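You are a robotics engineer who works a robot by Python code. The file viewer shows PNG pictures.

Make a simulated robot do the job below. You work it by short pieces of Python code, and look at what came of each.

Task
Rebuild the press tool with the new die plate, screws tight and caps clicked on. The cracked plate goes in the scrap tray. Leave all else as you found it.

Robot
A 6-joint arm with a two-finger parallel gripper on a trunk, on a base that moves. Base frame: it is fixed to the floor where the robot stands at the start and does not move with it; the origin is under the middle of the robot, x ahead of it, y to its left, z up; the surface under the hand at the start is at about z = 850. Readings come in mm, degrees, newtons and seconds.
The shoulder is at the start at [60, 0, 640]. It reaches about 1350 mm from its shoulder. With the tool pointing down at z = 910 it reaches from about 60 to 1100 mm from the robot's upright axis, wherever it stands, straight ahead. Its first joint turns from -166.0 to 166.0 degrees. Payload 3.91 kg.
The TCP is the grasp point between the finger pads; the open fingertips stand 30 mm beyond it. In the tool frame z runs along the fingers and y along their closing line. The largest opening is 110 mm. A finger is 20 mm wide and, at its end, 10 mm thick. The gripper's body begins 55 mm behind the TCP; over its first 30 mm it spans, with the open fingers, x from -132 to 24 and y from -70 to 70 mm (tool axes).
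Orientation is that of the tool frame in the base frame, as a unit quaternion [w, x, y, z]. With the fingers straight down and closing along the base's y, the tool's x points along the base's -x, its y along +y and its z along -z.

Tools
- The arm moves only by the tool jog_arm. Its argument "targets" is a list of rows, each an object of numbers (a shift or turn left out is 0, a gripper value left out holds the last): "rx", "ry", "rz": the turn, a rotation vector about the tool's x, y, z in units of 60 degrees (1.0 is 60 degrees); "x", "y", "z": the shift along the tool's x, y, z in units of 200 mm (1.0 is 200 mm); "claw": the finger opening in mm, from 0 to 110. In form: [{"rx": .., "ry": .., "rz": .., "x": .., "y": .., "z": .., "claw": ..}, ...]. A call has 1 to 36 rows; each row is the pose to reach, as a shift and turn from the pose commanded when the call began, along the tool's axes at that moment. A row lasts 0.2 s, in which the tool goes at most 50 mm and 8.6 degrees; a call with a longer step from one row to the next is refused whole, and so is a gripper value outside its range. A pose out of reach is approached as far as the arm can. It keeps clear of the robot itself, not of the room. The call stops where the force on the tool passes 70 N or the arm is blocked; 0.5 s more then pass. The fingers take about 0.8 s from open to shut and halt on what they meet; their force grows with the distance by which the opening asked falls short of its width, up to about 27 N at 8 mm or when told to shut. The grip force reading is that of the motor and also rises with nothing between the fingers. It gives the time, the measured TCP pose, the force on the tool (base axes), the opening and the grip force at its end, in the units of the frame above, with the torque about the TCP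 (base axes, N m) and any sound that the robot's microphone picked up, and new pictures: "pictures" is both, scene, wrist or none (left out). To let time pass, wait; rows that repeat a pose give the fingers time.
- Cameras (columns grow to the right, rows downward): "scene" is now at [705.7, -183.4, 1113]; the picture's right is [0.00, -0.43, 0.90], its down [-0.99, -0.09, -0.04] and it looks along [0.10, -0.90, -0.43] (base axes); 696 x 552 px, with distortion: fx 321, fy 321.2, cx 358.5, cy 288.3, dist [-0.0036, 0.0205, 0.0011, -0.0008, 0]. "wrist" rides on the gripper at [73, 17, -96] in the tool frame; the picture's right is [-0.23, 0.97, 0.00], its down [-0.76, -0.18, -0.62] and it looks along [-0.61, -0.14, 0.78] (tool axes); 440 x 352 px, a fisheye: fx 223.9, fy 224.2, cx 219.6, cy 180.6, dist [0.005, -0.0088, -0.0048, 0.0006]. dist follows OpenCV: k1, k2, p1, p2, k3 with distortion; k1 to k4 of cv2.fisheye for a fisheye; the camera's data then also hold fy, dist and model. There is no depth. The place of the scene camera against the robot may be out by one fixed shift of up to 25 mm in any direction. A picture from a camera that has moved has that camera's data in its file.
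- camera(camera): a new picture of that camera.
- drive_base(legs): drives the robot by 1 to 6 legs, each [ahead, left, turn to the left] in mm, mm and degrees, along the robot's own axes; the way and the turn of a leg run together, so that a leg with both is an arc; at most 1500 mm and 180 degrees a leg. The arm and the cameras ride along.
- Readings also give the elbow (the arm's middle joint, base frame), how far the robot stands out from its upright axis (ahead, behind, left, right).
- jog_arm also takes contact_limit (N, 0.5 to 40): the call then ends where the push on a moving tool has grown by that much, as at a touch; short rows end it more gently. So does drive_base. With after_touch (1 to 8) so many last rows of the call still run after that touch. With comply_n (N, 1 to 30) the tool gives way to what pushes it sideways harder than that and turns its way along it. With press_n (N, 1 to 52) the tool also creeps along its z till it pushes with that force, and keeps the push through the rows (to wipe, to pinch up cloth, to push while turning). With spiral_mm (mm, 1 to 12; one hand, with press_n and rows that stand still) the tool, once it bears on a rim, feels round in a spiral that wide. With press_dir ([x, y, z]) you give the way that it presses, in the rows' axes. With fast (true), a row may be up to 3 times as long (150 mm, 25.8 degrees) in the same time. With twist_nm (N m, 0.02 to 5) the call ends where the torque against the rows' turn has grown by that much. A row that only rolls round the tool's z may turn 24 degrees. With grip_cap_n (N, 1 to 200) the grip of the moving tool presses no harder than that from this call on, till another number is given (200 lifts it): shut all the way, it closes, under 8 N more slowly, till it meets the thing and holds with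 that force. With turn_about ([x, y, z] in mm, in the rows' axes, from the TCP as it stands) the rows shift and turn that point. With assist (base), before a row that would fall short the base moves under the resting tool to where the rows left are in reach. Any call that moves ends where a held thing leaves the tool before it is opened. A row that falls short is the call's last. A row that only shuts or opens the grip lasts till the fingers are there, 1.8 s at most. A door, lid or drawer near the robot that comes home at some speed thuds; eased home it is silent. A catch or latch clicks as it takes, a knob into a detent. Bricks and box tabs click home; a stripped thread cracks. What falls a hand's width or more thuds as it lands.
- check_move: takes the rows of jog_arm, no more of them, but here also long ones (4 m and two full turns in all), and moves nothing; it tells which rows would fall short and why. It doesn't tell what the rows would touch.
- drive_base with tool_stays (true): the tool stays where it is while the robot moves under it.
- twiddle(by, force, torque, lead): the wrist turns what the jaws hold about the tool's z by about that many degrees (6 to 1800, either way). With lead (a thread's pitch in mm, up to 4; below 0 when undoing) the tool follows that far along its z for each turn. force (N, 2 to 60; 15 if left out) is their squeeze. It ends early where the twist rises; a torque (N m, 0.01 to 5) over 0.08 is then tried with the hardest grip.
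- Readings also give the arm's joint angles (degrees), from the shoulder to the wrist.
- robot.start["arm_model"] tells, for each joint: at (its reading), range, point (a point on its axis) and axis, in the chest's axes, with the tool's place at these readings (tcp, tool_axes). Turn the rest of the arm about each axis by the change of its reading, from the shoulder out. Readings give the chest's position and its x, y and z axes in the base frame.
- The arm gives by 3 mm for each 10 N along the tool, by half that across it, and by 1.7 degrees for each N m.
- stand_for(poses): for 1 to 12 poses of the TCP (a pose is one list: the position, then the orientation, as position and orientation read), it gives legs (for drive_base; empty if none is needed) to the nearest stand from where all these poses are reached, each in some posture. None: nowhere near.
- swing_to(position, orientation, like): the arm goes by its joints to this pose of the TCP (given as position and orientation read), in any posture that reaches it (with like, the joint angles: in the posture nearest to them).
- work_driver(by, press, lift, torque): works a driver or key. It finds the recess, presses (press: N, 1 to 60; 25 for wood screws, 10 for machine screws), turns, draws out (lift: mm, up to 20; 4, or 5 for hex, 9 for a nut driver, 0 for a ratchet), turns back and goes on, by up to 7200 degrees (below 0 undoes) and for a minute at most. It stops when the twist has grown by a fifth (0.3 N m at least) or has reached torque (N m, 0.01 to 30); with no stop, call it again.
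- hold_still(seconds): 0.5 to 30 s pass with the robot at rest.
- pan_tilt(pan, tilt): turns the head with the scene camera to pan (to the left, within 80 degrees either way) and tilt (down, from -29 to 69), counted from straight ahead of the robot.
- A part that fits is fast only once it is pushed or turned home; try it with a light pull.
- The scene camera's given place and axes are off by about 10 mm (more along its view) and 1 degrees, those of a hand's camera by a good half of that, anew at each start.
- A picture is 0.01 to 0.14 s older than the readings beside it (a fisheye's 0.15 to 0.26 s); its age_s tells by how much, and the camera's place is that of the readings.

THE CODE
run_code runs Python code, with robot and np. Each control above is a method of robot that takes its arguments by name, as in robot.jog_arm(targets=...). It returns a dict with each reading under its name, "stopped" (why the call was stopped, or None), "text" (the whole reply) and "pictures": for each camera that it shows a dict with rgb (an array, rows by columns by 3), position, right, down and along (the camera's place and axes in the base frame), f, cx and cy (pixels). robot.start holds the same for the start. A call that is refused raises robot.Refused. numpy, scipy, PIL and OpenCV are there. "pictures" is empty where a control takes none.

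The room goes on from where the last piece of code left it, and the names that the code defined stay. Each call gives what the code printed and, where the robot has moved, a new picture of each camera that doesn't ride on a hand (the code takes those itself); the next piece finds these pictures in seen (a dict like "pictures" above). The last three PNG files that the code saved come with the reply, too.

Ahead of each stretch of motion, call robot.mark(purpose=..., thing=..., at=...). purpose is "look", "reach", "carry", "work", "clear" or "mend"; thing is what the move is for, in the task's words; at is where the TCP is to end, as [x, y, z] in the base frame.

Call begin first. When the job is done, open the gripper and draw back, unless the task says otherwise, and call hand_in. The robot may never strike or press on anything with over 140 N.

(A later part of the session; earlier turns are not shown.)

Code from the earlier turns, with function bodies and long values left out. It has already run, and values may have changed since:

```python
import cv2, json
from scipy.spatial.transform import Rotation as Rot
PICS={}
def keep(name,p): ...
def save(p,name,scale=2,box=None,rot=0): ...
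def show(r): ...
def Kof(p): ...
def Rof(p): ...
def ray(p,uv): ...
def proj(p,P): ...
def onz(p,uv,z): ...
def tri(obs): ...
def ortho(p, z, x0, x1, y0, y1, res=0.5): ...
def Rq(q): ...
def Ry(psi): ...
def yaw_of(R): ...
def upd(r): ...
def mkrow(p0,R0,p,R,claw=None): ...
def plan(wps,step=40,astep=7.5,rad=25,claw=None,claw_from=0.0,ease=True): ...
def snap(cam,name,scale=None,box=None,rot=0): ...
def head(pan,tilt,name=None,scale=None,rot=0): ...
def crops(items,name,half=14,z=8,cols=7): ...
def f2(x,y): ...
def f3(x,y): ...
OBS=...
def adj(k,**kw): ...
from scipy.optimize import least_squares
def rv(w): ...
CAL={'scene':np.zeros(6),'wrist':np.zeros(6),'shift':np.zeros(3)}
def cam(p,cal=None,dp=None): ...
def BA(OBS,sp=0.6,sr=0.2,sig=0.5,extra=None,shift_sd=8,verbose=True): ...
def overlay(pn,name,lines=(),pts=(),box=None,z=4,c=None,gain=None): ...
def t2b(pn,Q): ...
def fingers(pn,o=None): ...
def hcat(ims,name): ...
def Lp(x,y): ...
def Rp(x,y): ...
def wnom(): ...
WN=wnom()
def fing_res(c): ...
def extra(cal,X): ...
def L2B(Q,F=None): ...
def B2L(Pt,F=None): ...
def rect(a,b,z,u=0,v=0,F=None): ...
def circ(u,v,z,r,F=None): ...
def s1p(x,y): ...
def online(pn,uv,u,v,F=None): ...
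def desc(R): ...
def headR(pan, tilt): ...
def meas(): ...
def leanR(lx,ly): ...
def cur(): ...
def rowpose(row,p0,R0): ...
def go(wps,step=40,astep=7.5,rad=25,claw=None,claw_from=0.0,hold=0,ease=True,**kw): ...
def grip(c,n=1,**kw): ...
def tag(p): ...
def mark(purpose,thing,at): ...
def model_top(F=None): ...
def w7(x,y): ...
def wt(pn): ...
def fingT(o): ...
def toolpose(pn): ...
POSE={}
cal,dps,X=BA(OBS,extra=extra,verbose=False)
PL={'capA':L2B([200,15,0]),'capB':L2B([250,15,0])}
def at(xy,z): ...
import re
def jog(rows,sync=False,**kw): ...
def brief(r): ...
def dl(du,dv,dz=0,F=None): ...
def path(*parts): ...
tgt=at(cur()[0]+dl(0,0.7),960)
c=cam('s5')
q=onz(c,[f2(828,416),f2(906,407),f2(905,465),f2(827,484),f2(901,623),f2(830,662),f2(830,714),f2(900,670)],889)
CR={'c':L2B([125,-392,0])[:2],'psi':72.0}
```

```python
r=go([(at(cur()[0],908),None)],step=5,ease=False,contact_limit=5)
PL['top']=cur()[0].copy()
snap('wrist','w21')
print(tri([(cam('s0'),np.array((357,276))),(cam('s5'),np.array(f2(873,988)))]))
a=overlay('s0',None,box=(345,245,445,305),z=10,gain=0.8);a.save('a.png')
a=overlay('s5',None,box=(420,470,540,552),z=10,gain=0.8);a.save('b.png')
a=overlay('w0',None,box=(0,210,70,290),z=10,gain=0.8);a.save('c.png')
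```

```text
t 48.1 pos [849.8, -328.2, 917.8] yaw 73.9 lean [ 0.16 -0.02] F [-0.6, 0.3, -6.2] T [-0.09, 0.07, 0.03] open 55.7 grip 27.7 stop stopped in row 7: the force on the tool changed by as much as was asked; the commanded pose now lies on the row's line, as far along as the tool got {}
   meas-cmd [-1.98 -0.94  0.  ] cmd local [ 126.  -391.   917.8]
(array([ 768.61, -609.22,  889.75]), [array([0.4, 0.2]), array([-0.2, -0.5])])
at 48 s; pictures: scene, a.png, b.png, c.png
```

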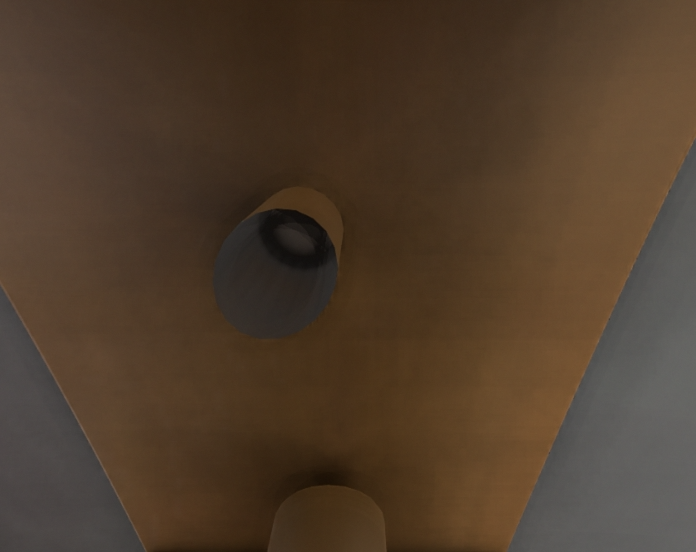

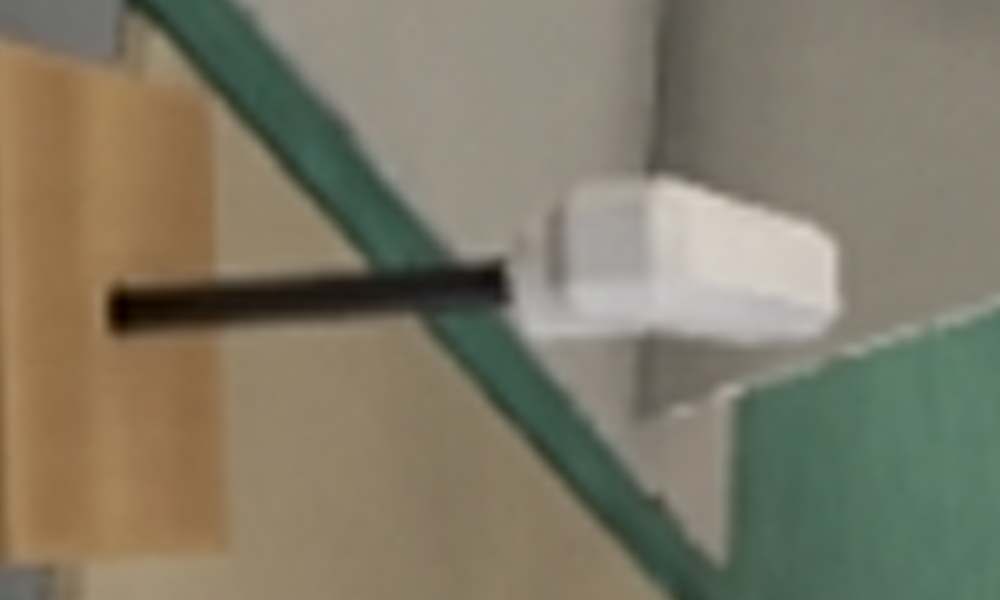

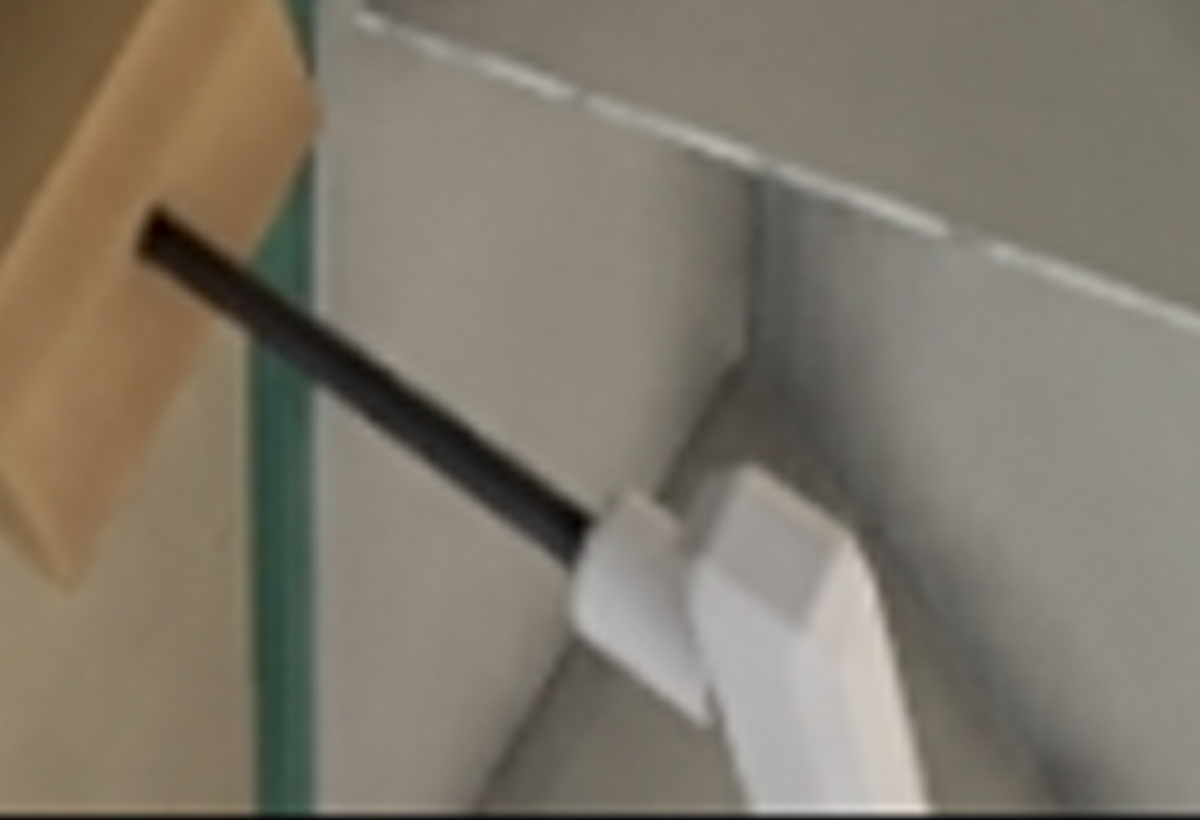

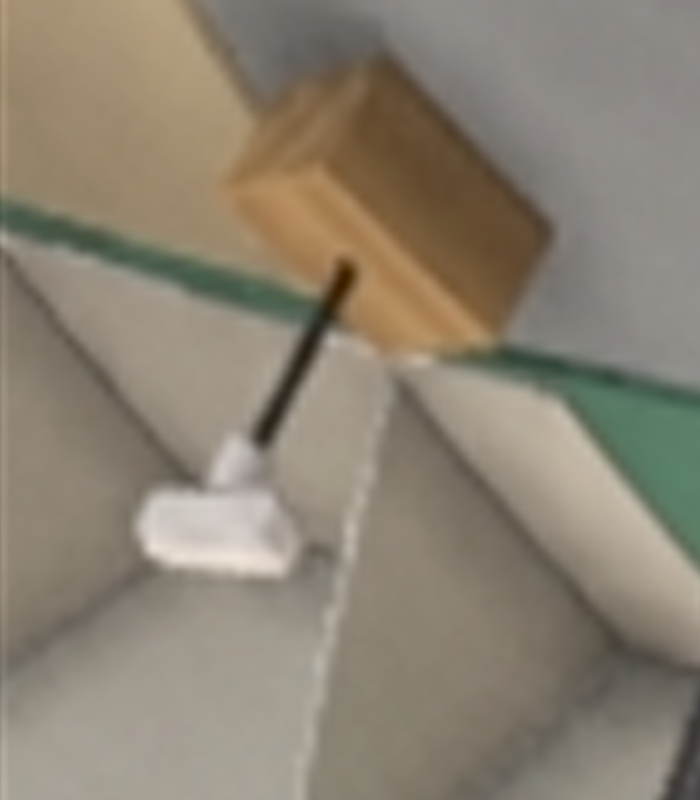

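```python
mark('clear','top plate',at(PL['top'],1000))
jog([dict(z=1.2/200),dict(z=1.2/200,claw=76)]); PL['top']=cur()[0].copy()
snap('wrist','w22')
a=tri([(cam('s0'),np.array((410.5,268.5))),(cam('s5'),np.array((503,528))),(cam('w0'),np.array((29.3,266.5)))]); print(a)
print(onz(cam('s0'),(428.5,273),a[0][2]),onz(cam('w0'),(15.5,265.5),a[0][2]))
print(tri([(cam('s0'),np.array((396,273))),(cam('s5'),np.array((478,524.5))),(cam('w0'),np.array((26,254.5)))]))
print(onz(cam('s0'),[f2(0,0)],850))
hcat([overlay(n_,None,box=(120,0,340,260),z=3.5,gain=0.8) for n_ in ['w21','w22']],'a.png')
```

```text
t 48.9 pos [849.8, -328.7, 917.4] yaw 73.7 lean [ 0.16 -0.02] F [-1.0, -0.3, -0.2] T [0.02, -0.03, 0.02] open 76.0 grip 0.0 stop None {}
   meas-cmd [-1.98 -1.44  0.8 ] cmd local [ 126.  -391.   916.6]
(array([ 763.34, -554.2 ,  982.63]), [array([-0.9,  0.6]), array([ 1.3, -1.4]), array([-0.5, -0.2])])
[[ 770.95 -642.96  982.63]] [[ 770.71 -643.54  982.63]]
(array([ 768.74, -610.14,  946.64]), [array([-0.2,  0.3]), array([ 0.1, -0.8]), array([-0.2,  0.1])])
[[ 873.71 -269.77  850.  ]]
at 49 s; pictures: scene, a.png
```

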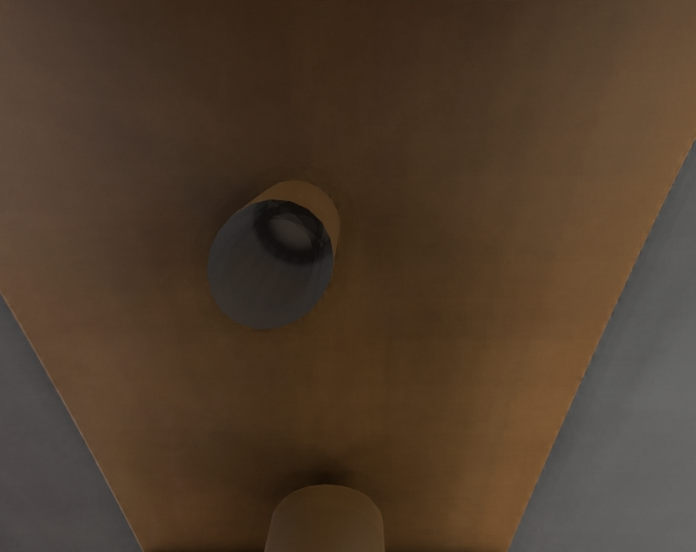

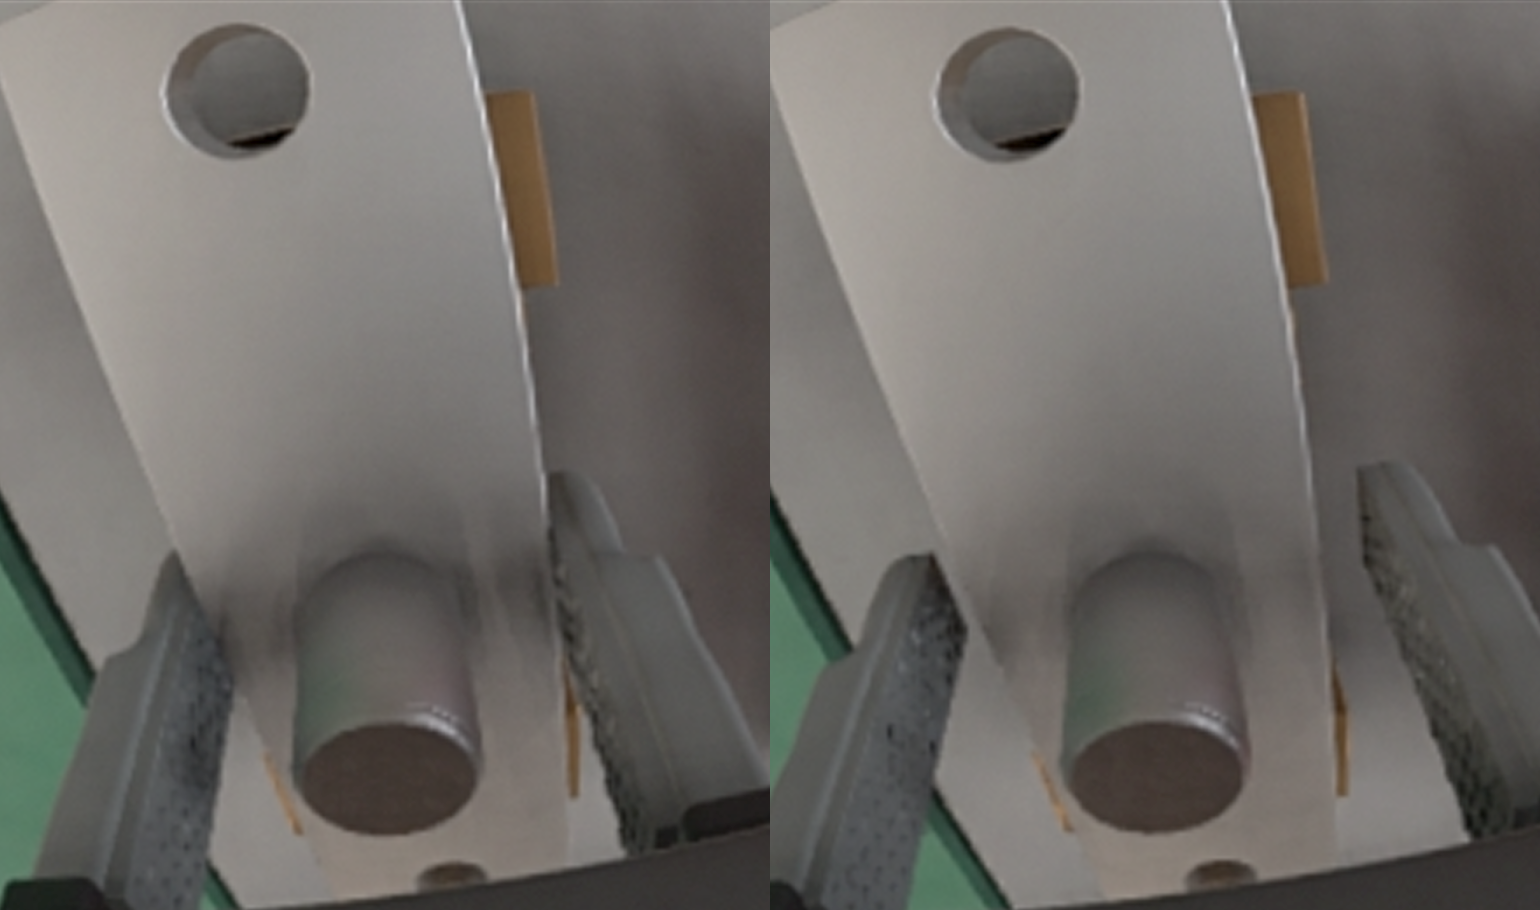

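```python
KEY={'c':np.array([768.7,-610.0]),'psi':95.0}
mark('reach','hex key',at(KEY['c'],985))
go([(at(PL['top'],1060),None),(at(KEY['c'],1065),95),(at(KEY['c'],1050),95)],rad=45,claw=44,claw_from=0.35,hold=2)
snap('wrist','w23'); snap('scene','s23')
pt,Rt=toolpose('w23'); print(B2L(pt,KEY),desc(Rt))
M=[rect(45,8,980,0,0,KEY),circ(0,0,890,4,KEY),circ(0,0,947,4,KEY)]
overlay('w23','a.png',M,box=(120,0,340,260),z=4,gain=0.8)
overlay('s23','b.png',M,z=2)
```

```text
t 52.7 pos [769.3, -609.4, 1052.0] yaw 95.0 lean [-0.07 -0.25] F [0.6, 0.1, -0.1] T [-0.03, 0.02, -0.03] open 43.8 grip 0.1 stop None {'mean force': [-0.1, -0.06, 0.05]}
   meas-cmd [0.6 0.6 2. ] cmd local [-168.69 -389.07 1050.  ]
[   0.05   -0.77 1050.36] yaw 95.14 lean [ 0.21 -0.29]
at 53 s; pictures: scene, a.png, b.png
```

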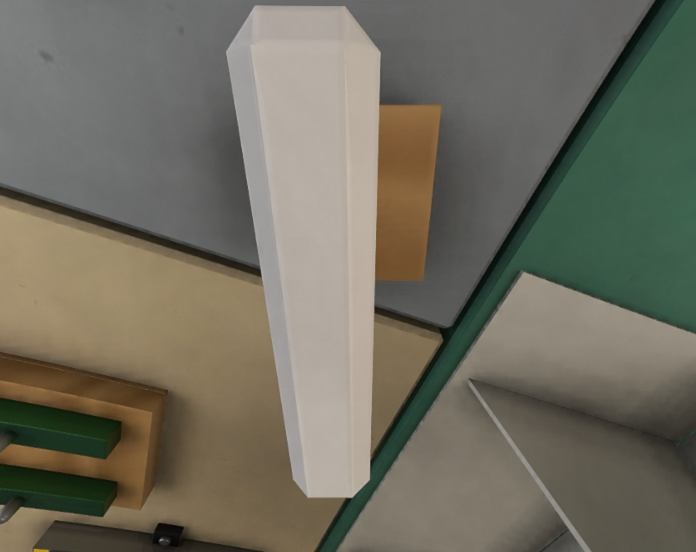

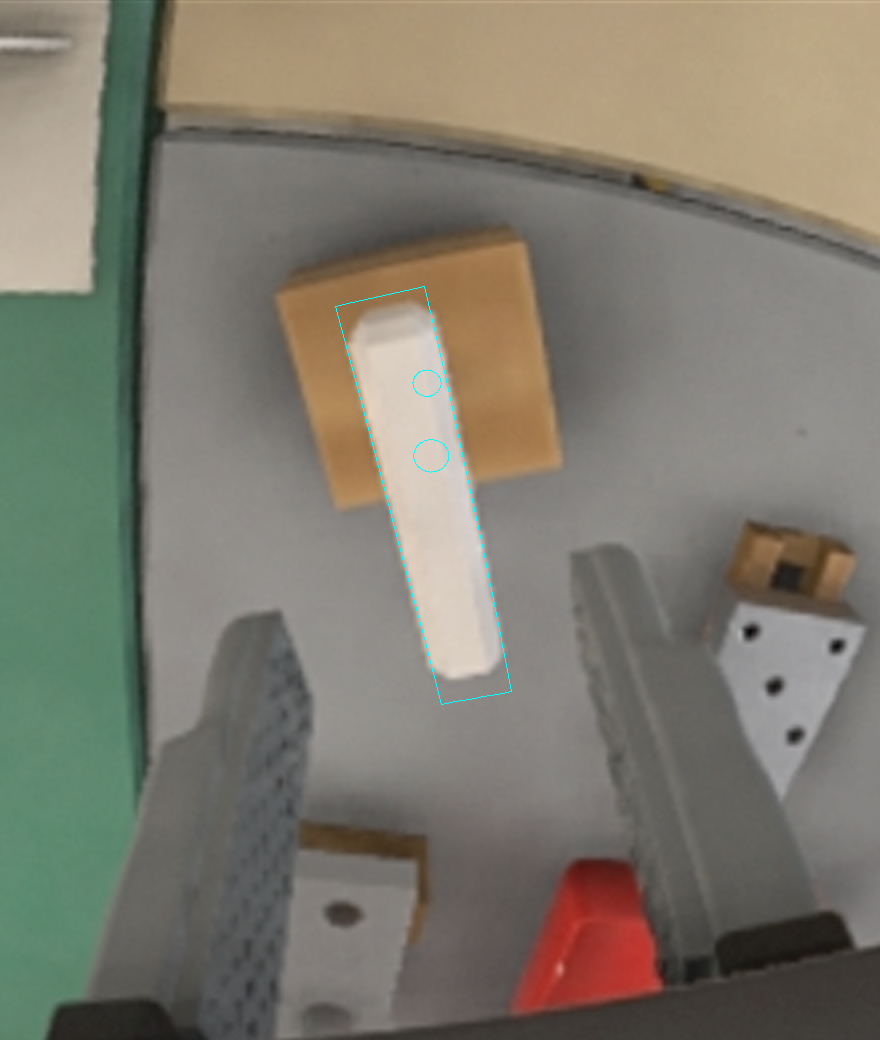

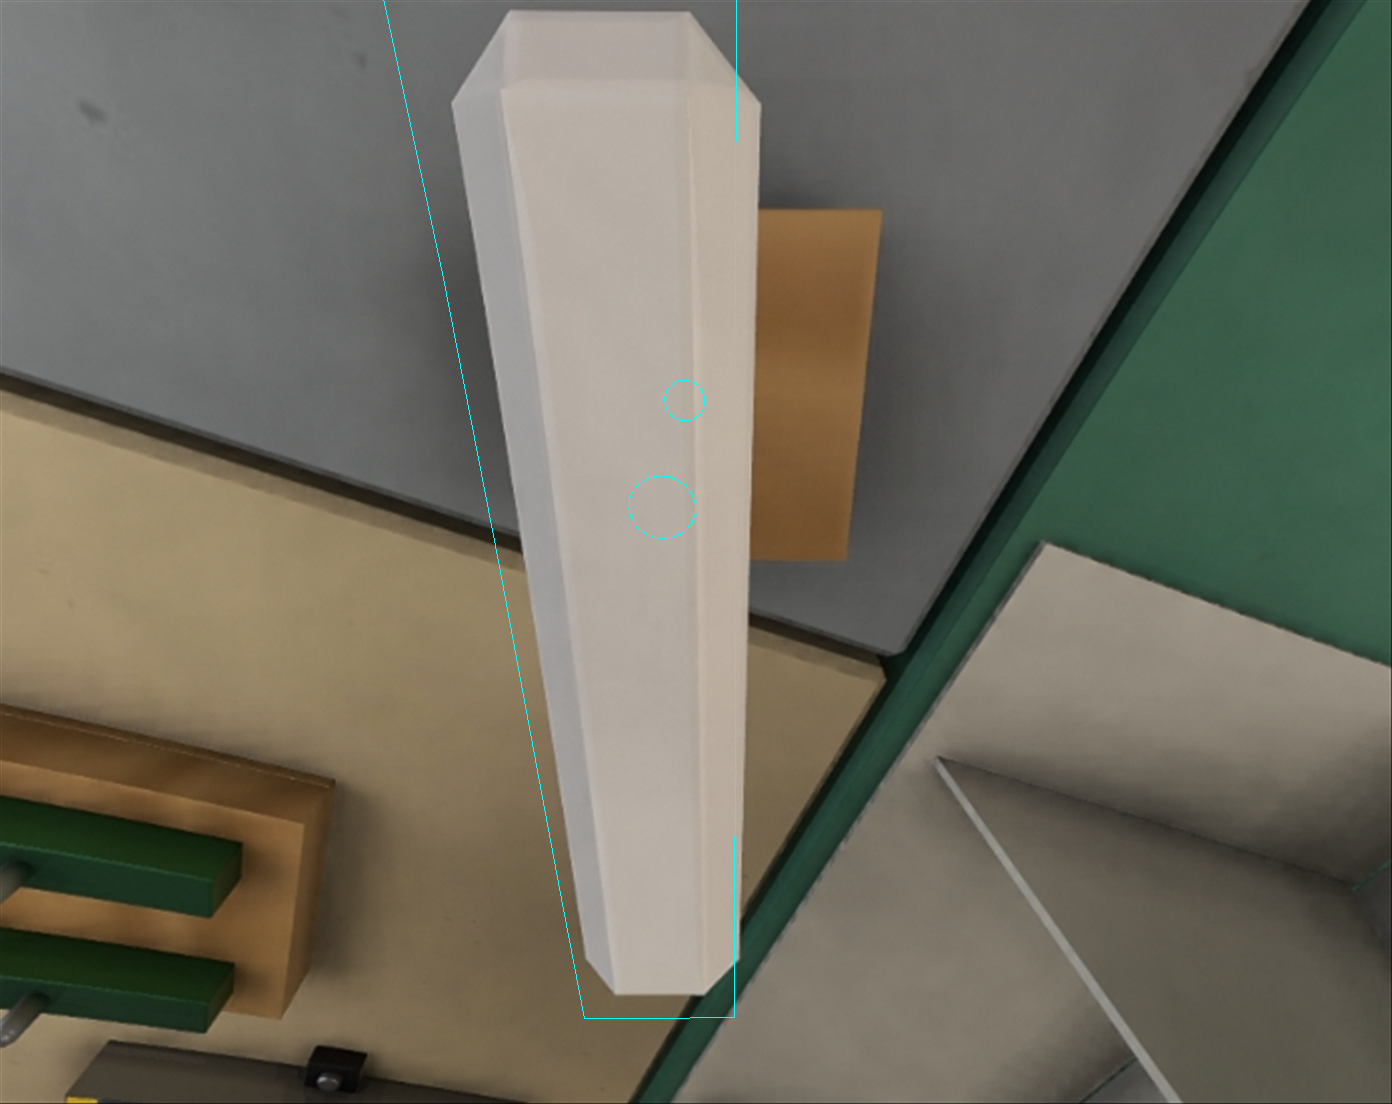

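```python
def wq(x,y): return (120+x/4,y/4)
def s0r(x,y): return ((1350-y)/5+170,x/5+230)
def s5q(x,y): return (270+x/6,390+y/6)
def h2(x,y): return (x/2,y/2)
OBS['kb1']={'s0':s0r(98,475),'s5':s5q(1037,400),'w23':wq(337,510),'s23':h2(882,209)}
OBS['kb2']={'s0':s0r(358,470),'s5':s5q(868,693),'w23':wq(562,466)}
OBS['kb3']={'s0':s0r(352,361),'s5':s5q(942,833),'w23':wq(526,240)}
OBS['kb4']={'s0':s0r(124,370),'s5':s5q(1093,550),'w23':wq(277,294),'s23':h2(847,560)}
OBS['nH3']['w23']=wq(837,646);OBS['nH4']['w23']=wq(751,631);OBS['nSm']['w23']=wq(774,686);OBS['nS1']['w23']=None;OBS['nS1'].pop('w23')
def w25(x,y): return ((x+.5)/2.5-.5,(y+.5)/2.5-.5)
for k,xy in dict(nH3=(118,208),nH4=(81,235),nSm=(113,254),nS1=(148,274),nS2=(110,297),nBig=(146,318),nH1=(182,340),nH2=(143,357)).items(): OBS[k]['w19']=w25(*xy)
def w12(x,y): return (150+x/6,80+y/6)
OBS['topFR']={'s1':s1p(1405,403),'w12':w12(213,255),'s12':(531,500),'s14':(512,477),'w14':(160+(981-840)/6,100+108/6),'w16':(120+100/4,50/4)}
OBS['topFL']={'w12':w12(676,157),'s14':(158.5,480),'w14':(160+(1437-840)/6,100+6/6)}
OBS['baseFR']={'s1':s1p(1062,152),'w12':w12(178,75),'s19':(434,387)}
OBS['baseTL']['w16']=(120+636/4,709/4);OBS['baseTL']['w12']=w12(786,807)
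OBS['topTR']['s10']=(584,226);OBS['topTL']['s10']=(15,232);OBS['baseTR']['s10']=(488,134);OBS['baseTL']['s10']=(191,139)
OBS['topTR']['w16']=(120+408/4,927/4);OBS['topTL']['w16']=(120+628/4,892/4)
new=['w23','s23','w19','w12','s12','s14','w14','w16','s19','s10']
it=[(pn,uv,k) for k,o in OBS.items() for pn,uv in o.items() if pn in new or k[:2]=='kb' or k in('topFR','baseFR')]
print(len(it)); crops(it[:28],'a.png'); crops(it[28:],'b.png')
```

```text
45
at 53 s; pictures: a.png, b.png
```

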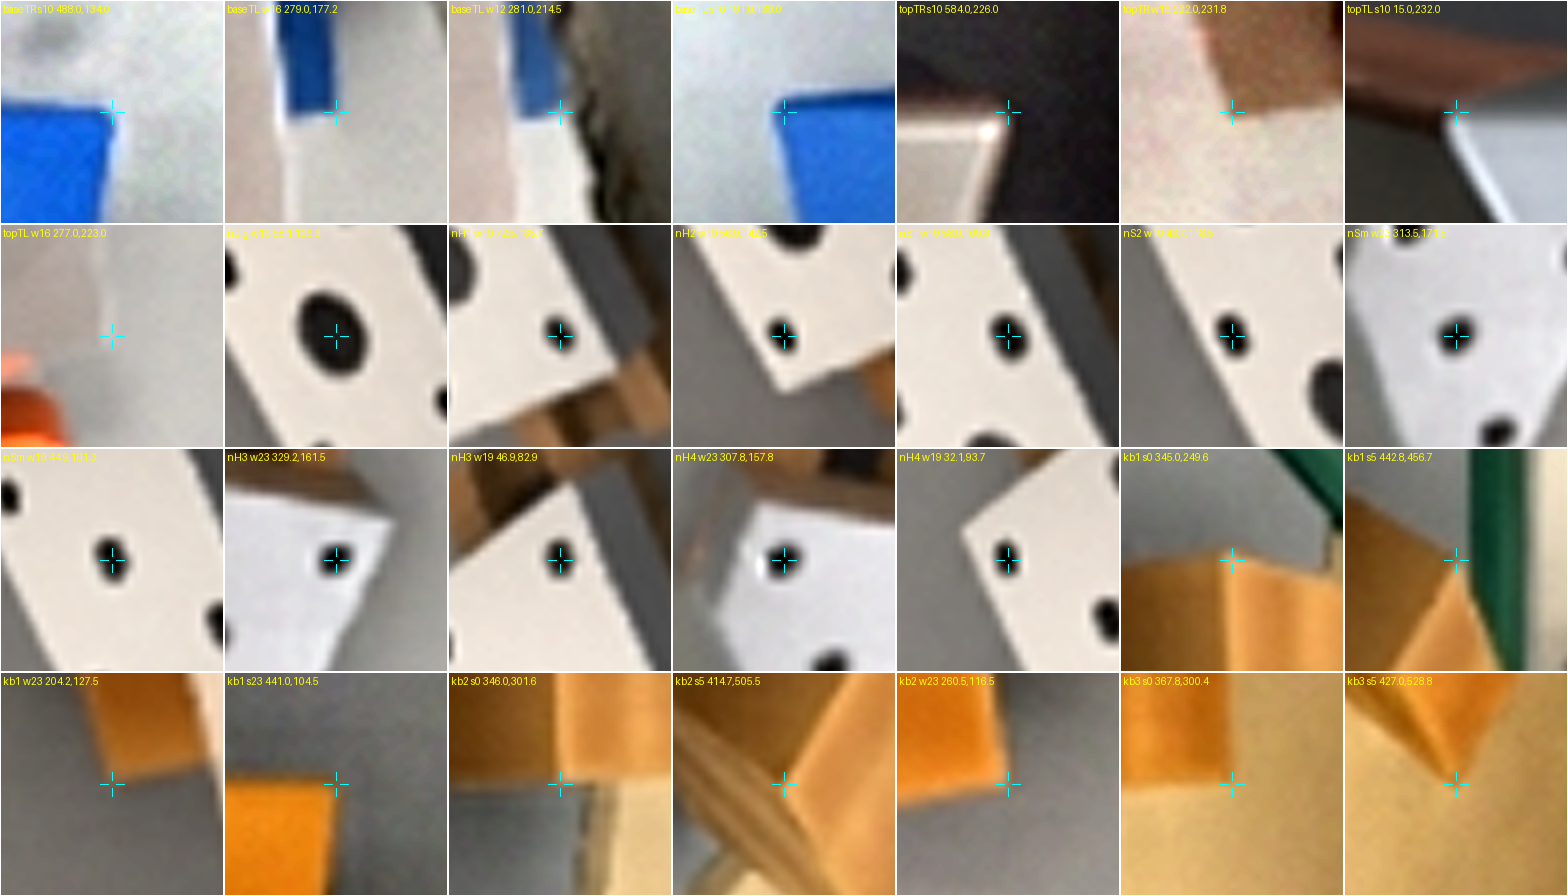

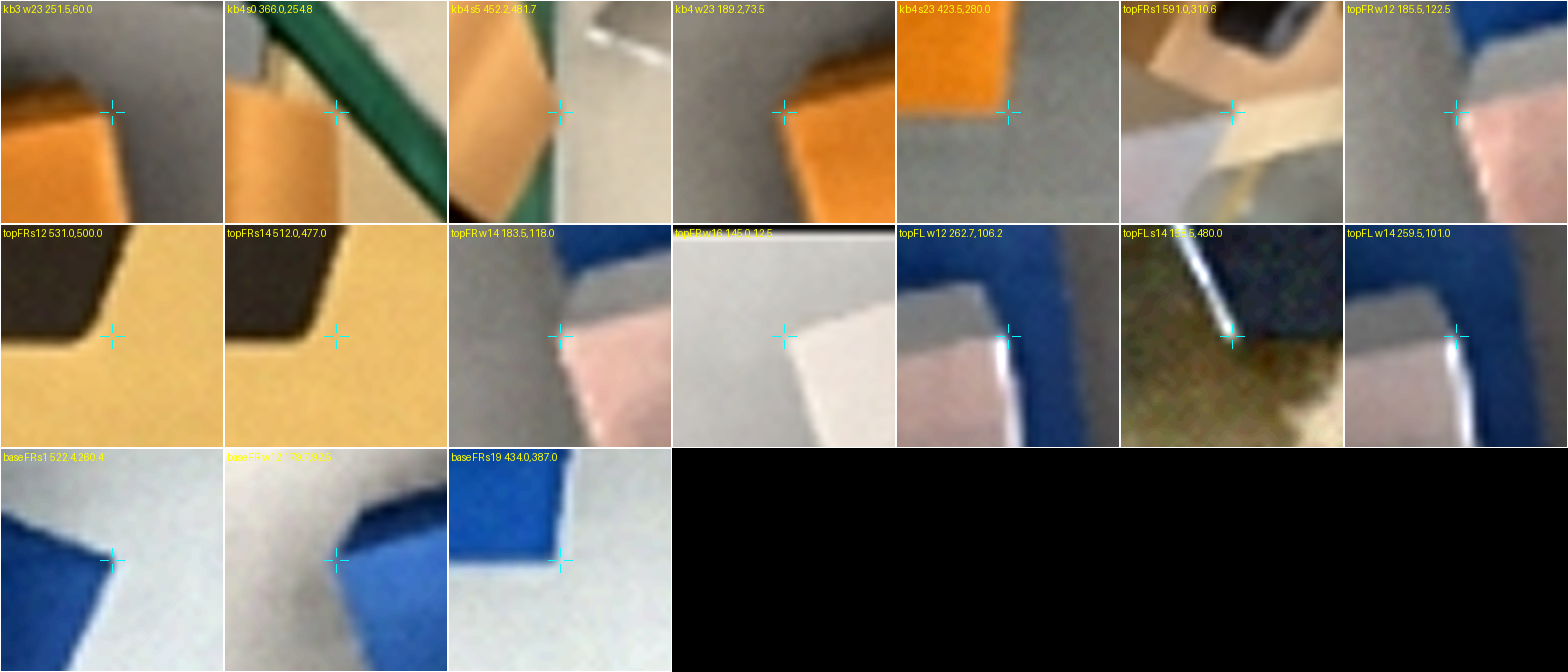

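```python
adj('baseTR',s10=(3,-3));adj('baseTL',w16=(0,0),w12=(5,2),s10=(-10,-5));adj('topTR',s10=(-3,10),w16=(0,6));adj('topTL',s10=(-12,10),w16=None)
adj('nBig',w19=(-3,-2));adj('nH1',w19=(0,-3));adj('nH2',w19=(-2,0));adj('nH3',w19=(0,-2));adj('nH4',w23=(-2,0),w19=(-1,-2))
adj('kb1',s0=(-8,-10),s5=(0,0),w23=(-3,-3),s23=(2,-4));adj('kb2',s0=(-2,-3),s5=(-2,3),w23=(0,3));adj('kb3',s0=(0,-2),s5=(0,5),w23=(-6,2));adj('kb4',s0=(2,-10),s5=(-2,-3),w23=(-6,-3),s23=(-3,4))
adj('topFR',s12=(-25,6),s14=(-28,6),w14=(-2,0),s1=(0,3));adj('topFL',w12=(0,0),s14=(0,0),w14=(3,0));adj('baseFR',s1=(4,0),s19=(-3,3),w12=(-3,0))
def refit(**kw):
    global X,dps
    for p in PICS.values(): p.pop('dp',None)
    cal,dps,X=BA(OBS,extra=extra,**kw); CAL.update(cal)
    for pn,d in dps.items(): PICS[pn]['dp']=d
refit()
print(cam(WN)['position'])
for k in ['baseTR','baseTL','baseBR','baseFR','topTR','topTL','topFR','topFL','topBR']: print(k,X[k],B2L(X[k]))
for k in ['kb1','kb2','kb3','kb4']: print(k,B2L(X[k],KEY))
for k in X:
    if k[0]=='n': print(k,X[k])
for z in [972,974,976,978]:
    print(z,B2L(onz(cam('s23'),[h2(502,88),h2(688,88),h2(616,994),h2(705,994)],z),KEY)[:,:2].ravel(),B2L(onz(cam('w23'),[wq(395,337),wq(467,677)],z),KEY)[:,:2].ravel())
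print(B2L(toolpose('w23')[0],KEY))
```

```text
{'scene': array([ 3.61,  7.08, 23.92,  0.37, -0.43,  0.5 ]), 'wrist': array([-4.35, -6.48,  5.04, -0.43, -0.51, -0.19]), 'shift': array([  2.64,   0.66, -18.98])} 
sd [0.64 0.49 0.9  0.11 0.13 0.11 0.34 0.47 0.42 0.18 0.13 0.11 0.79 0.73 1.02] cost 33.89803967499798 173
s0 [ 0.1   0.06  0.09 -0.04  0.04 -0.06] n 16 med 0.14 []
s1 [-0.07  0.01  0.22 -0.01 -0.04 -0.03] n 12 med 0.20 []
s10 [ 0.2  -0.06 -0.02  0.03  0.04  0.06] n 4 med 0.09 []
s12 [-0.16 -0.01 -0.03  0.    0.01 -0.02] n 1 med 0.01 []
s14 [-0.24  0.22  0.08  0.01  0.02 -0.04] n 2 med 0.02 []
s19 [-0.06  0.01 -0.01  0.01  0.02 -0.02] n 1 med 0.02 []
s2 [ 0.15  0.16  0.17  0.09 -0.1   0.04] n 6 med 0.06 []
s23 [ 0.02  0.11 -0.07  0.03 -0.    0.03] n 2 med 0.05 []
s3 [-0.11  0.01 -0.06 -0.01  0.06 -0.05] n 4 med 0.12 []
s4 [-0.07 -0.01 -0.06 -0.02  0.05  0.02] n 3 med 0.10 []
s5 [-0.16 -0.29 -0.12 -0.06 -0.03 -0.01] n 17 med 0.16 []
s6 [ 0.26 -0.23 -0.25 -0.02 -0.01  0.  ] n 8 med 0.13 []
s7 [ 0.15  0.02 -0.04 -0.03 -0.09 -0.01] n 3 med 0.04 []
w0 [-0.12  0.24 -0.01  0.04  0.03  0.02] n 20 med 0.40 []
w12 [ 0.44  0.11  0.41  0.12 -0.23 -0.03] n 4 med 0.23 []
w14 [ 0.04 -0.01 -0.2  -0.02  0.   -0.  ] n 2 med 0.29 []
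w16 [ 0.05 -0.43  0.09 -0.12  0.03 -0.03] n 3 med 0.35 []
w19 [-0.16  0.07 -0.21  0.03  0.18  0.04] n 8 med 0.13 []
w23 [-0.07 -0.09 -0.01 -0.04  0.04 -0.03] n 7 med 0.10 []
w4 [-0.19  0.1   0.03  0.01  0.03  0.01] n 5 med 0.12 []
[ 75.67  13.02 -87.71]
baseTR [ 513.25 -251.59  871.65] [105.42 -44.72 871.65]
baseTL [ 426.92 -227.25  871.4 ] [105.02  44.97 871.4 ]
baseBR [ 513.34 -251.11  848.27] [105.91 -44.68 848.27]
baseFR [ 455.46 -452.8   872.24] [-103.92  -44.63  872.24]
topTR [ 495.41 -252.06  947.61] [100.05 -27.7  947.61]
topTL [ 441.93 -236.75  947.63] [100.03  27.92 947.63]
topFR [ 439.98 -443.63  947.88] [-99.38 -27.23 947.88]
topFL [ 386.19 -428.45  947.53] [-99.61  28.67 947.53]
topBR [ 495.64 -251.31  932.79] [100.84 -27.72 932.79]
kb1 [ 33.4  -35.61 887.54]
kb2 [ 34.83  34.21 887.64]
kb3 [-35.14  34.87 887.85]
kb4 [-36.24 -35.04 887.43]
nBig [ 663.41 -435.72  877.17]
nH1 [ 651.25 -409.83  877.2 ]
nH2 [ 687.82 -419.95  877.42]
nS1 [ 639.17 -452.02  877.23]
nS2 [ 675.61 -461.89  877.73]
nSm [ 651.35 -478.07  877.44]
nH3 [ 627.16 -493.86  877.56]
nH4 [ 663.58 -504.44  877.48]
972 [ 36.77   5.9   36.71  -4.88 -53.4    6.86 -53.53  -4.12] [-35.3    0.52  44.41  -1.52]
974 [ 36.44   5.36  36.38  -4.95 -49.84   6.28 -49.97  -4.23] [-35.78   0.66  42.97  -1.35]
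976 [ 36.1    4.82  36.05  -5.02 -46.28   5.7  -46.4   -4.33] [-36.26   0.8   41.53  -1.18]
978 [ 35.77   4.29  35.72  -5.1  -42.72   5.12 -42.84  -4.44] [-36.74   0.94  40.09  -1.02]
[  -0.09   -0.67 1050.3 ]
at 53 s; pictures: none, as the robot has not moved
```

```python
tgt=at(cur()[0]+dl(-0.5,0.3,0,KEY),972)
go([(tgt,94.5)],step=25,hold=2)
snap('wrist','w24'); snap('scene','s24')
pt,Rt=toolpose('w24'); print(B2L(pt,KEY),desc(Rt))
M=[rect(36,4.5,979.5,-0.7,-0.1,KEY),rect(40,8,975.5,-0.7,-0.1,KEY),circ(-0.7,-0.3,887.6,3.3,KEY),circ(-0.7,-0.3,915,3.3,KEY),rect(35,35,887.6,-0.8,-0.4,KEY)]
overlay('w24','a.png',M,box=(120,30,340,260),z=4,gain=0.8)
overlay('s24','b.png',M,z=2)
```

```text
t 54.2 pos [768.2, -611.9, 973.8] yaw 94.5 lean [-0.16 -0.17] F [0.4, -0.5, -0.2] T [0.0, -0.03, 0.04] open 43.8 grip 0.2 stop None {'mean force': [0.14, -0.14, -0.65]}
   meas-cmd [-0.24 -1.38  1.8 ] cmd local [-169.27 -388.97  972.  ]
[ -1.68   1.08 972.37] yaw 94.58 lean [ 0.02 -0.1 ]
at 54 s; pictures: scene, a.png, b.png
```

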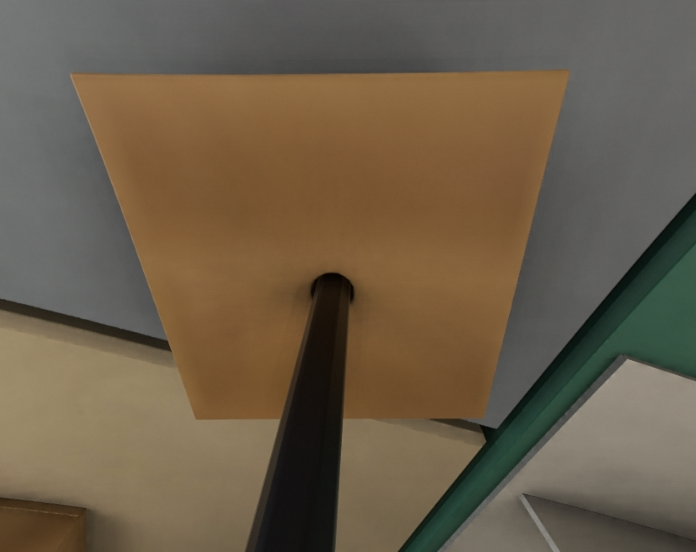

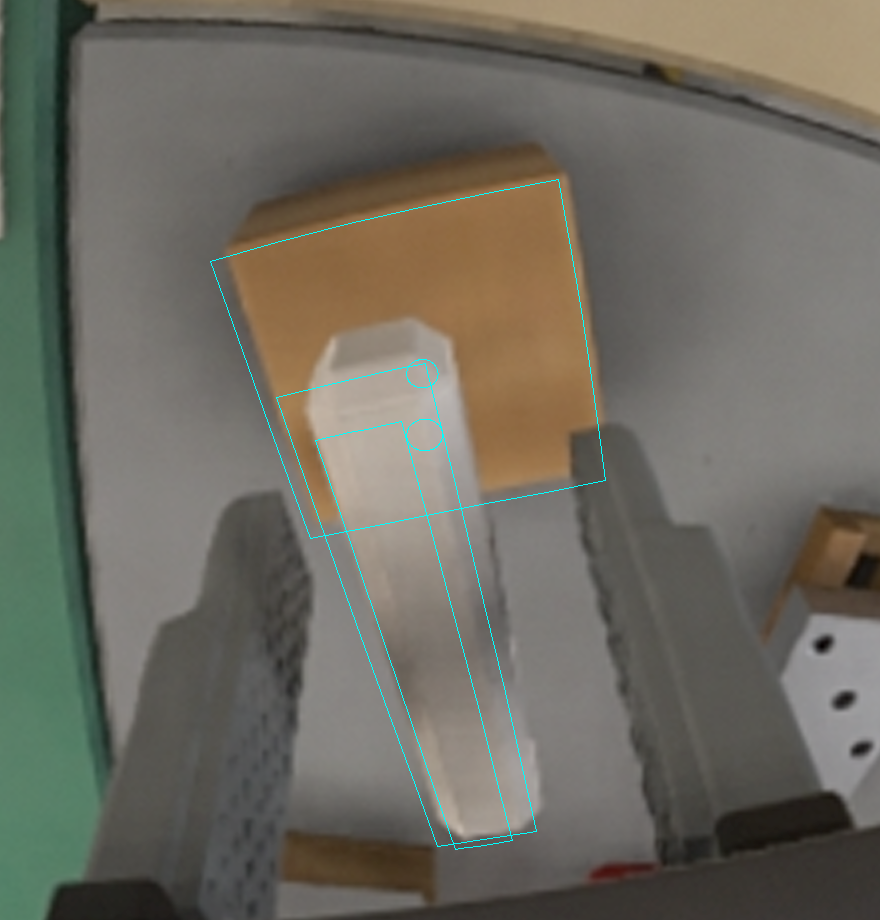

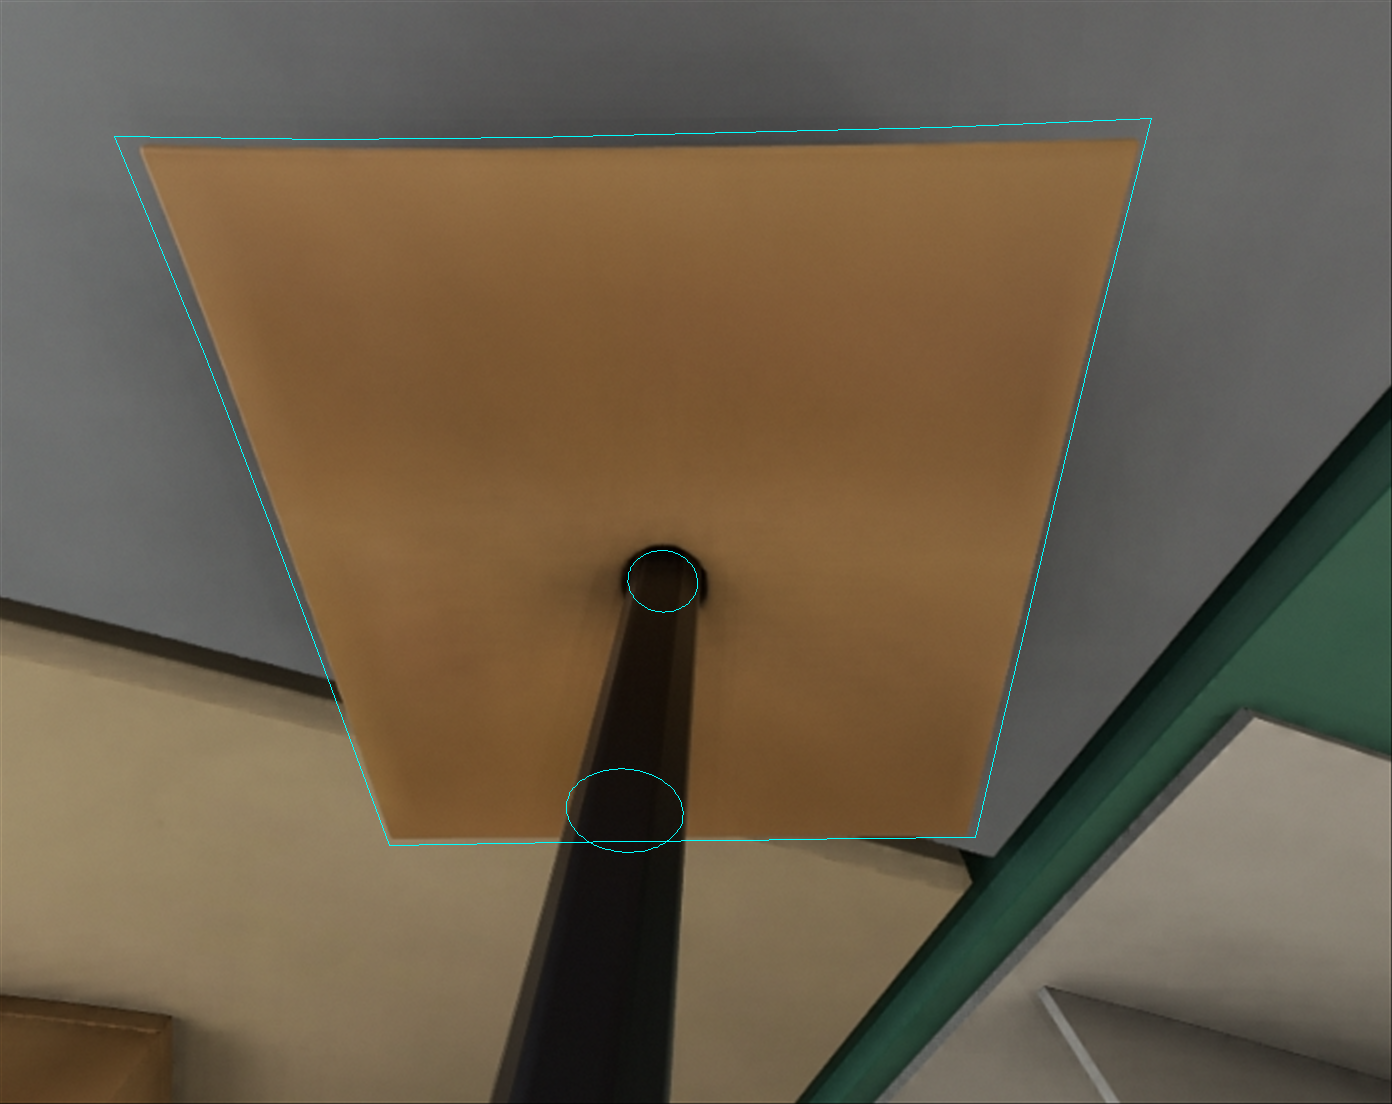

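```python
def s24(x,y): return (x/2,y/2)
def w24(x,y): return (120+x/4,30+y/4)
OBS['kb1']['s24']=s24(1137,140);OBS['kb2']['s24']=s24(140,147);OBS['kb3']['s24']=s24(390,839);OBS['kb4']['s24']=s24(972,836)
OBS['kb3']['w24']=w24(569,172);OBS['kb4']['w24']=w24(227,249)
OBS['nH4']['w24']=w24(823,644);OBS['nSm']['w24']=w24(844,700);OBS['nS2']['w24']=None;OBS['nS2'].pop('w24')
OBS['tblc']={'s23':h2(1042,541),'s24':s24(1248,708)}
STOP={}
def stop_of(pn):
    n=int(re.sub(r'\D','',pn)); return {1:0,2:0,3:0,5:4,6:4}.get(n,n)
RC={'wp':cam(WN)['position'].copy(),'wR':Rof(cam(WN)),'piv':np.array([-84.7,0,-110.4]),'off':np.array([3.6,-25.55+7.1,129.72+23.9]),'rot':CAL['scene'][3:].copy(),'hd':{}}
def prior(pn):
    """tool pose prior for the stop of this picture"""
    st=stop_of(pn); ps=[p for n_,p in PICS.items() if stop_of(n_)==st]
    sc=[p for p in ps if p['model']!='fisheye']
    pos=np.mean([p['tcp'] for p in ps],0)
    R=Rot.from_matrix([Rof(p)@headR(*p['head']).T for p in sc]+[ps[0]['Rt']]).mean(weights=[3]*len(sc)+[1]).as_matrix()
    return pos,R
def tcam(p,rc=None):
    """camera in the tool frame"""
    rc=rc or RC
    if isinstance(p,str): p=PICS[p]
    q=dict(p)
    if p['model']=='fisheye': pos,R=rc['wp'],rc['wR']
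    else:
        h=np.array(p['head'])+rc['hd'].get(tuple(p['head']),0); H=headR(*h); pos=rc['piv']+H@rc['off']; R=H@rv(rc['rot'])
    q['position']=pos;q['right'],q['down'],q['along']=R.T; return q
def place(q,pose):
    q=dict(q); R=pose[1]@np.c_[q['right'],q['down'],q['along']]; q['position']=pose[0]+pose[1]@q['position']; q['right'],q['down'],q['along']=R.T; return q
def toolpose(pn): return STOP.get(stop_of(pn)) or prior(pn)
def cam(pn): return place(tcam(pn),toolpose(pn))
def RBA(OBS,sp=0.45,sr=0.1,sig={'s':0.4,'w':0.5},more=None,verbose=True):
    global X
    keys=[k for k in OBS if len(OBS[k])>1]; pns=sorted({pn for k in keys for pn in OBS[k]})
    sts=sorted({stop_of(pn) for pn in pns}); pri={stop_of(pn):prior(pn) for pn in pns}
    hds=sorted({tuple(PICS[pn]['head']) for pn in pns if pn[0]=='s'})
    X0=np.array([tri([(cam(pn),np.array(uv)) for pn,uv in OBS[k].items()])[0] for k in keys])
    per={pn:([i for i,k in enumerate(keys) if pn in OBS[k]],np.array([OBS[k][pn] for k in keys if pn in OBS[k]])) for pn in pns}
    n1=15+2*len(hds); n0=n1+6*len(sts); wR0=RC['wR']
    def un(x):
        rc={'wp':x[:3],'wR':wR0@rv(x[3:6]),'piv':x[6:9],'off':x[9:12],'rot':x[12:15],'hd':dict(zip(hds,x[15:n1].reshape(-1,2)))}
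        d=x[n1:n0].reshape(-1,6); return rc,{s_:(pri[s_][0]+d[i,:3],rv(d[i,3:])@pri[s_][1]) for i,s_ in enumerate(sts)},d,x[n0:].reshape(-1,3)
    def f(x):
        rc,po,d,XX=un(x); out=[]
        for pn in pns:
            ii,uv=per[pn]; e=(proj(place(tcam(pn,rc),po[stop_of(pn)]),XX[ii])-uv)/sig[pn[0]]
            m=np.linalg.norm(e,axis=1,keepdims=True)+1e-9; out.append((e*np.sqrt(8*np.log1p(m**2/8))/m).ravel())
        out+=[x[15:n1]/0.08,(d/[sp,sp,sp,sr,sr,sr]).ravel(),fing_res(tcam('w0',rc))/1.0,(x[6:9]-[-84.7,0,-110])/[5,5,20]]
        if more: out.append(np.array(more(rc,dict(zip(keys,XX)),po),float))
        return np.concatenate(out)
    x0=np.r_[RC['wp'],0,0,0,RC['piv'],RC['off'],RC['rot'],np.zeros(n0-15),X0.ravel()]
    sol=least_squares(f,x0,max_nfev=25,x_scale='jac'); rc,po,d,XX=un(sol.x)
    sd=np.sqrt(np.diag(np.linalg.pinv(sol.jac.T@sol.jac)))
    RC.update(rc); STOP.update(po); X=dict(zip(keys,XX))
    print('wp',rc['wp'],'dR',sol.x[3:6],'piv',rc['piv'],'off',rc['off'],'rot',rc['rot'],'\nsd',sd[:15],'cost %.1f'%sol.cost,len(sol.fun)-len(x0))
    for pn in pns:
        ii,uv=per[pn]; e=np.linalg.norm(proj(cam(pn),XX[ii])-uv,axis=1)
        if verbose or e.max()>1.5: print(pn,d[sts.index(stop_of(pn))],'n',len(e),'med %.2f'%np.median(e),[(keys[ii[a]],round(float(e[a]),1)) for a in np.where(e>1.2)[0]])
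RBA(OBS)
print(fing_res(tcam('w0')))
def B2T(Q,pn): p_,R_=toolpose(pn); return (np.array(Q)-p_)@R_
kb=np.array([X['kb%d'%i] for i in(1,2,3,4)]); print(B2L(kb,KEY)); print('block middle in tool',B2T(kb.mean(0),'s24'),tcam('s24')['position'])
```

```text
wp [ 75.62  12.67 -88.09] dR [0.17 0.14 0.02] piv [ -85.43   -0.46 -110.73] off [  4.04 -17.91 153.2 ] rot [ 0.41 -0.5   0.48] 
sd [0.32 0.27 0.62 0.1  0.07 0.07 0.77 0.51 0.83 0.49 0.7  0.56 0.06 0.09 0.05] cost 71.8 178
s0 [-0.13  0.28  0.12  0.    0.01 -0.01] n 16 med 0.17 []
s1 [-0.13  0.28  0.12  0.    0.01 -0.01] n 12 med 0.13 []
s10 [ 0.29 -0.62 -0.25 -0.02  0.02  0.03] n 4 med 0.12 []
s12 [-0.68  0.68  0.46  0.09  0.01 -0.05] n 1 med 0.22 []
s14 [ 0.5  -0.16 -0.19 -0.01 -0.03  0.03] n 2 med 0.17 []
s19 [-0.23 -0.15 -0.1  -0.02  0.11  0.01] n 1 med 0.22 []
s2 [-0.13  0.28  0.12  0.    0.01 -0.01] n 6 med 0.06 []
s23 [-0.17 -0.59 -0.7  -0.1  -0.03  0.14] n 3 med 0.28 []
s24 [ 0.3   0.54  0.9   0.09  0.05 -0.12] n 5 med 0.11 []
s3 [-0.13  0.28  0.12  0.    0.01 -0.01] n 4 med 0.19 []
s4 [ 0.18 -0.32  0.09 -0.01 -0.04  0.01] n 3 med 0.11 []
s5 [ 0.18 -0.32  0.09 -0.01 -0.04  0.01] n 17 med 0.15 []
s6 [ 0.18 -0.32  0.09 -0.01 -0.04  0.01] n 8 med 0.09 []
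s7 [ 0.32  0.38 -0.2  -0.   -0.06 -0.01] n 3 med 0.07 []
w0 [-0.13  0.28  0.12  0.    0.01 -0.01] n 20 med 0.32 []
w12 [-0.68  0.68  0.46  0.09  0.01 -0.05] n 4 med 0.98 [('topFR', 2.1)]
w14 [ 0.5  -0.16 -0.19 -0.01 -0.03  0.03] n 2 med 1.59 [('topFR', 1.3), ('topFL', 1.9)]
w16 [-0.38 -0.04 -0.13 -0.01  0.03  0.01] n 3 med 0.13 []
w19 [-0.23 -0.15 -0.1  -0.02  0.11  0.01] n 8 med 0.22 []
w23 [-0.17 -0.59 -0.7  -0.1  -0.03  0.14] n 7 med 0.41 []
w24 [ 0.3   0.54  0.9   0.09  0.05 -0.12] n 4 med 0.68 [('kb4', 1.9)]
w4 [ 0.18 -0.32  0.09 -0.01 -0.04  0.01] n 5 med 0.16 []
[-0.02 -0.11  0.54  0.71 -0.61  0.01 -0.55  0.27 -0.33 -0.6   1.27  0.52  1.05  1.05 -0.97 -1.34]
[[ 33.3  -34.07 887.06]
 [ 34.12  35.71 887.25]
 [-35.69  36.7  887.33]
 [-36.39 -33.72 887.38]]
block middle in tool [-0.25  0.56 87.45] [-29.33  -4.8   32.94]
at 54 s; pictures: none, as the robot has not moved
```

```python
def settle(t=0.5):
    r=upd(robot.hold_still(seconds=t)); brief(r); return r
settle()
snap('wrist','w25'); snap('scene','s25')
def flow(a,b,pts,win=15):
    A=cv2.cvtColor(PICS[a]['rgb'],cv2.COLOR_RGB2GRAY);B=cv2.cvtColor(PICS[b]['rgb'],cv2.COLOR_RGB2GRAY)
    p=np.array(pts,np.float32).reshape(-1,1,2); q,_,_=cv2.calcOpticalFlowPyrLK(A,B,p,None,winSize=(win,win),maxLevel=2); return q.reshape(-1,2)
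for a,b in(('w24','w25'),('s24','s25')):
    ks=[k for k in OBS if a in OBS[k]]; p_=np.array([OBS[k][a] for k in ks]); q=flow(a,b,p_); print(a,PICS[a]['age_s'],PICS[b]['age_s'],(q-p_).round(2).tolist(),PICS[b]['position']-PICS[a]['position'])
    for k,u in zip(ks,q): OBS[k][b]=tuple(u)
```

```text
t 54.7 pos [768.7, -611.5, 974.6] yaw 94.5 lean [-0.16 -0.17] F [-0.4, 0.1, 0.1] T [-0.03, 0.0, 0.01] open 43.8 grip 0.0 stop None {'mean force': [0.15, -0.22, -0.16]}
w24 0.25 0.227 [[0.75, 1.81], [0.72, 1.75], [0.81, 0.76], [-0.59, 0.85]] [1.6 0.6 0.3]
s24 0.052 0.029 [[1.23, -2.41], [-5.76, -2.89], [-2.3, 1.4], [0.47, 0.87], [0.96, 0.58]] [ 0.2 -0.3 -0.5]
at 55 s; pictures: scene
```

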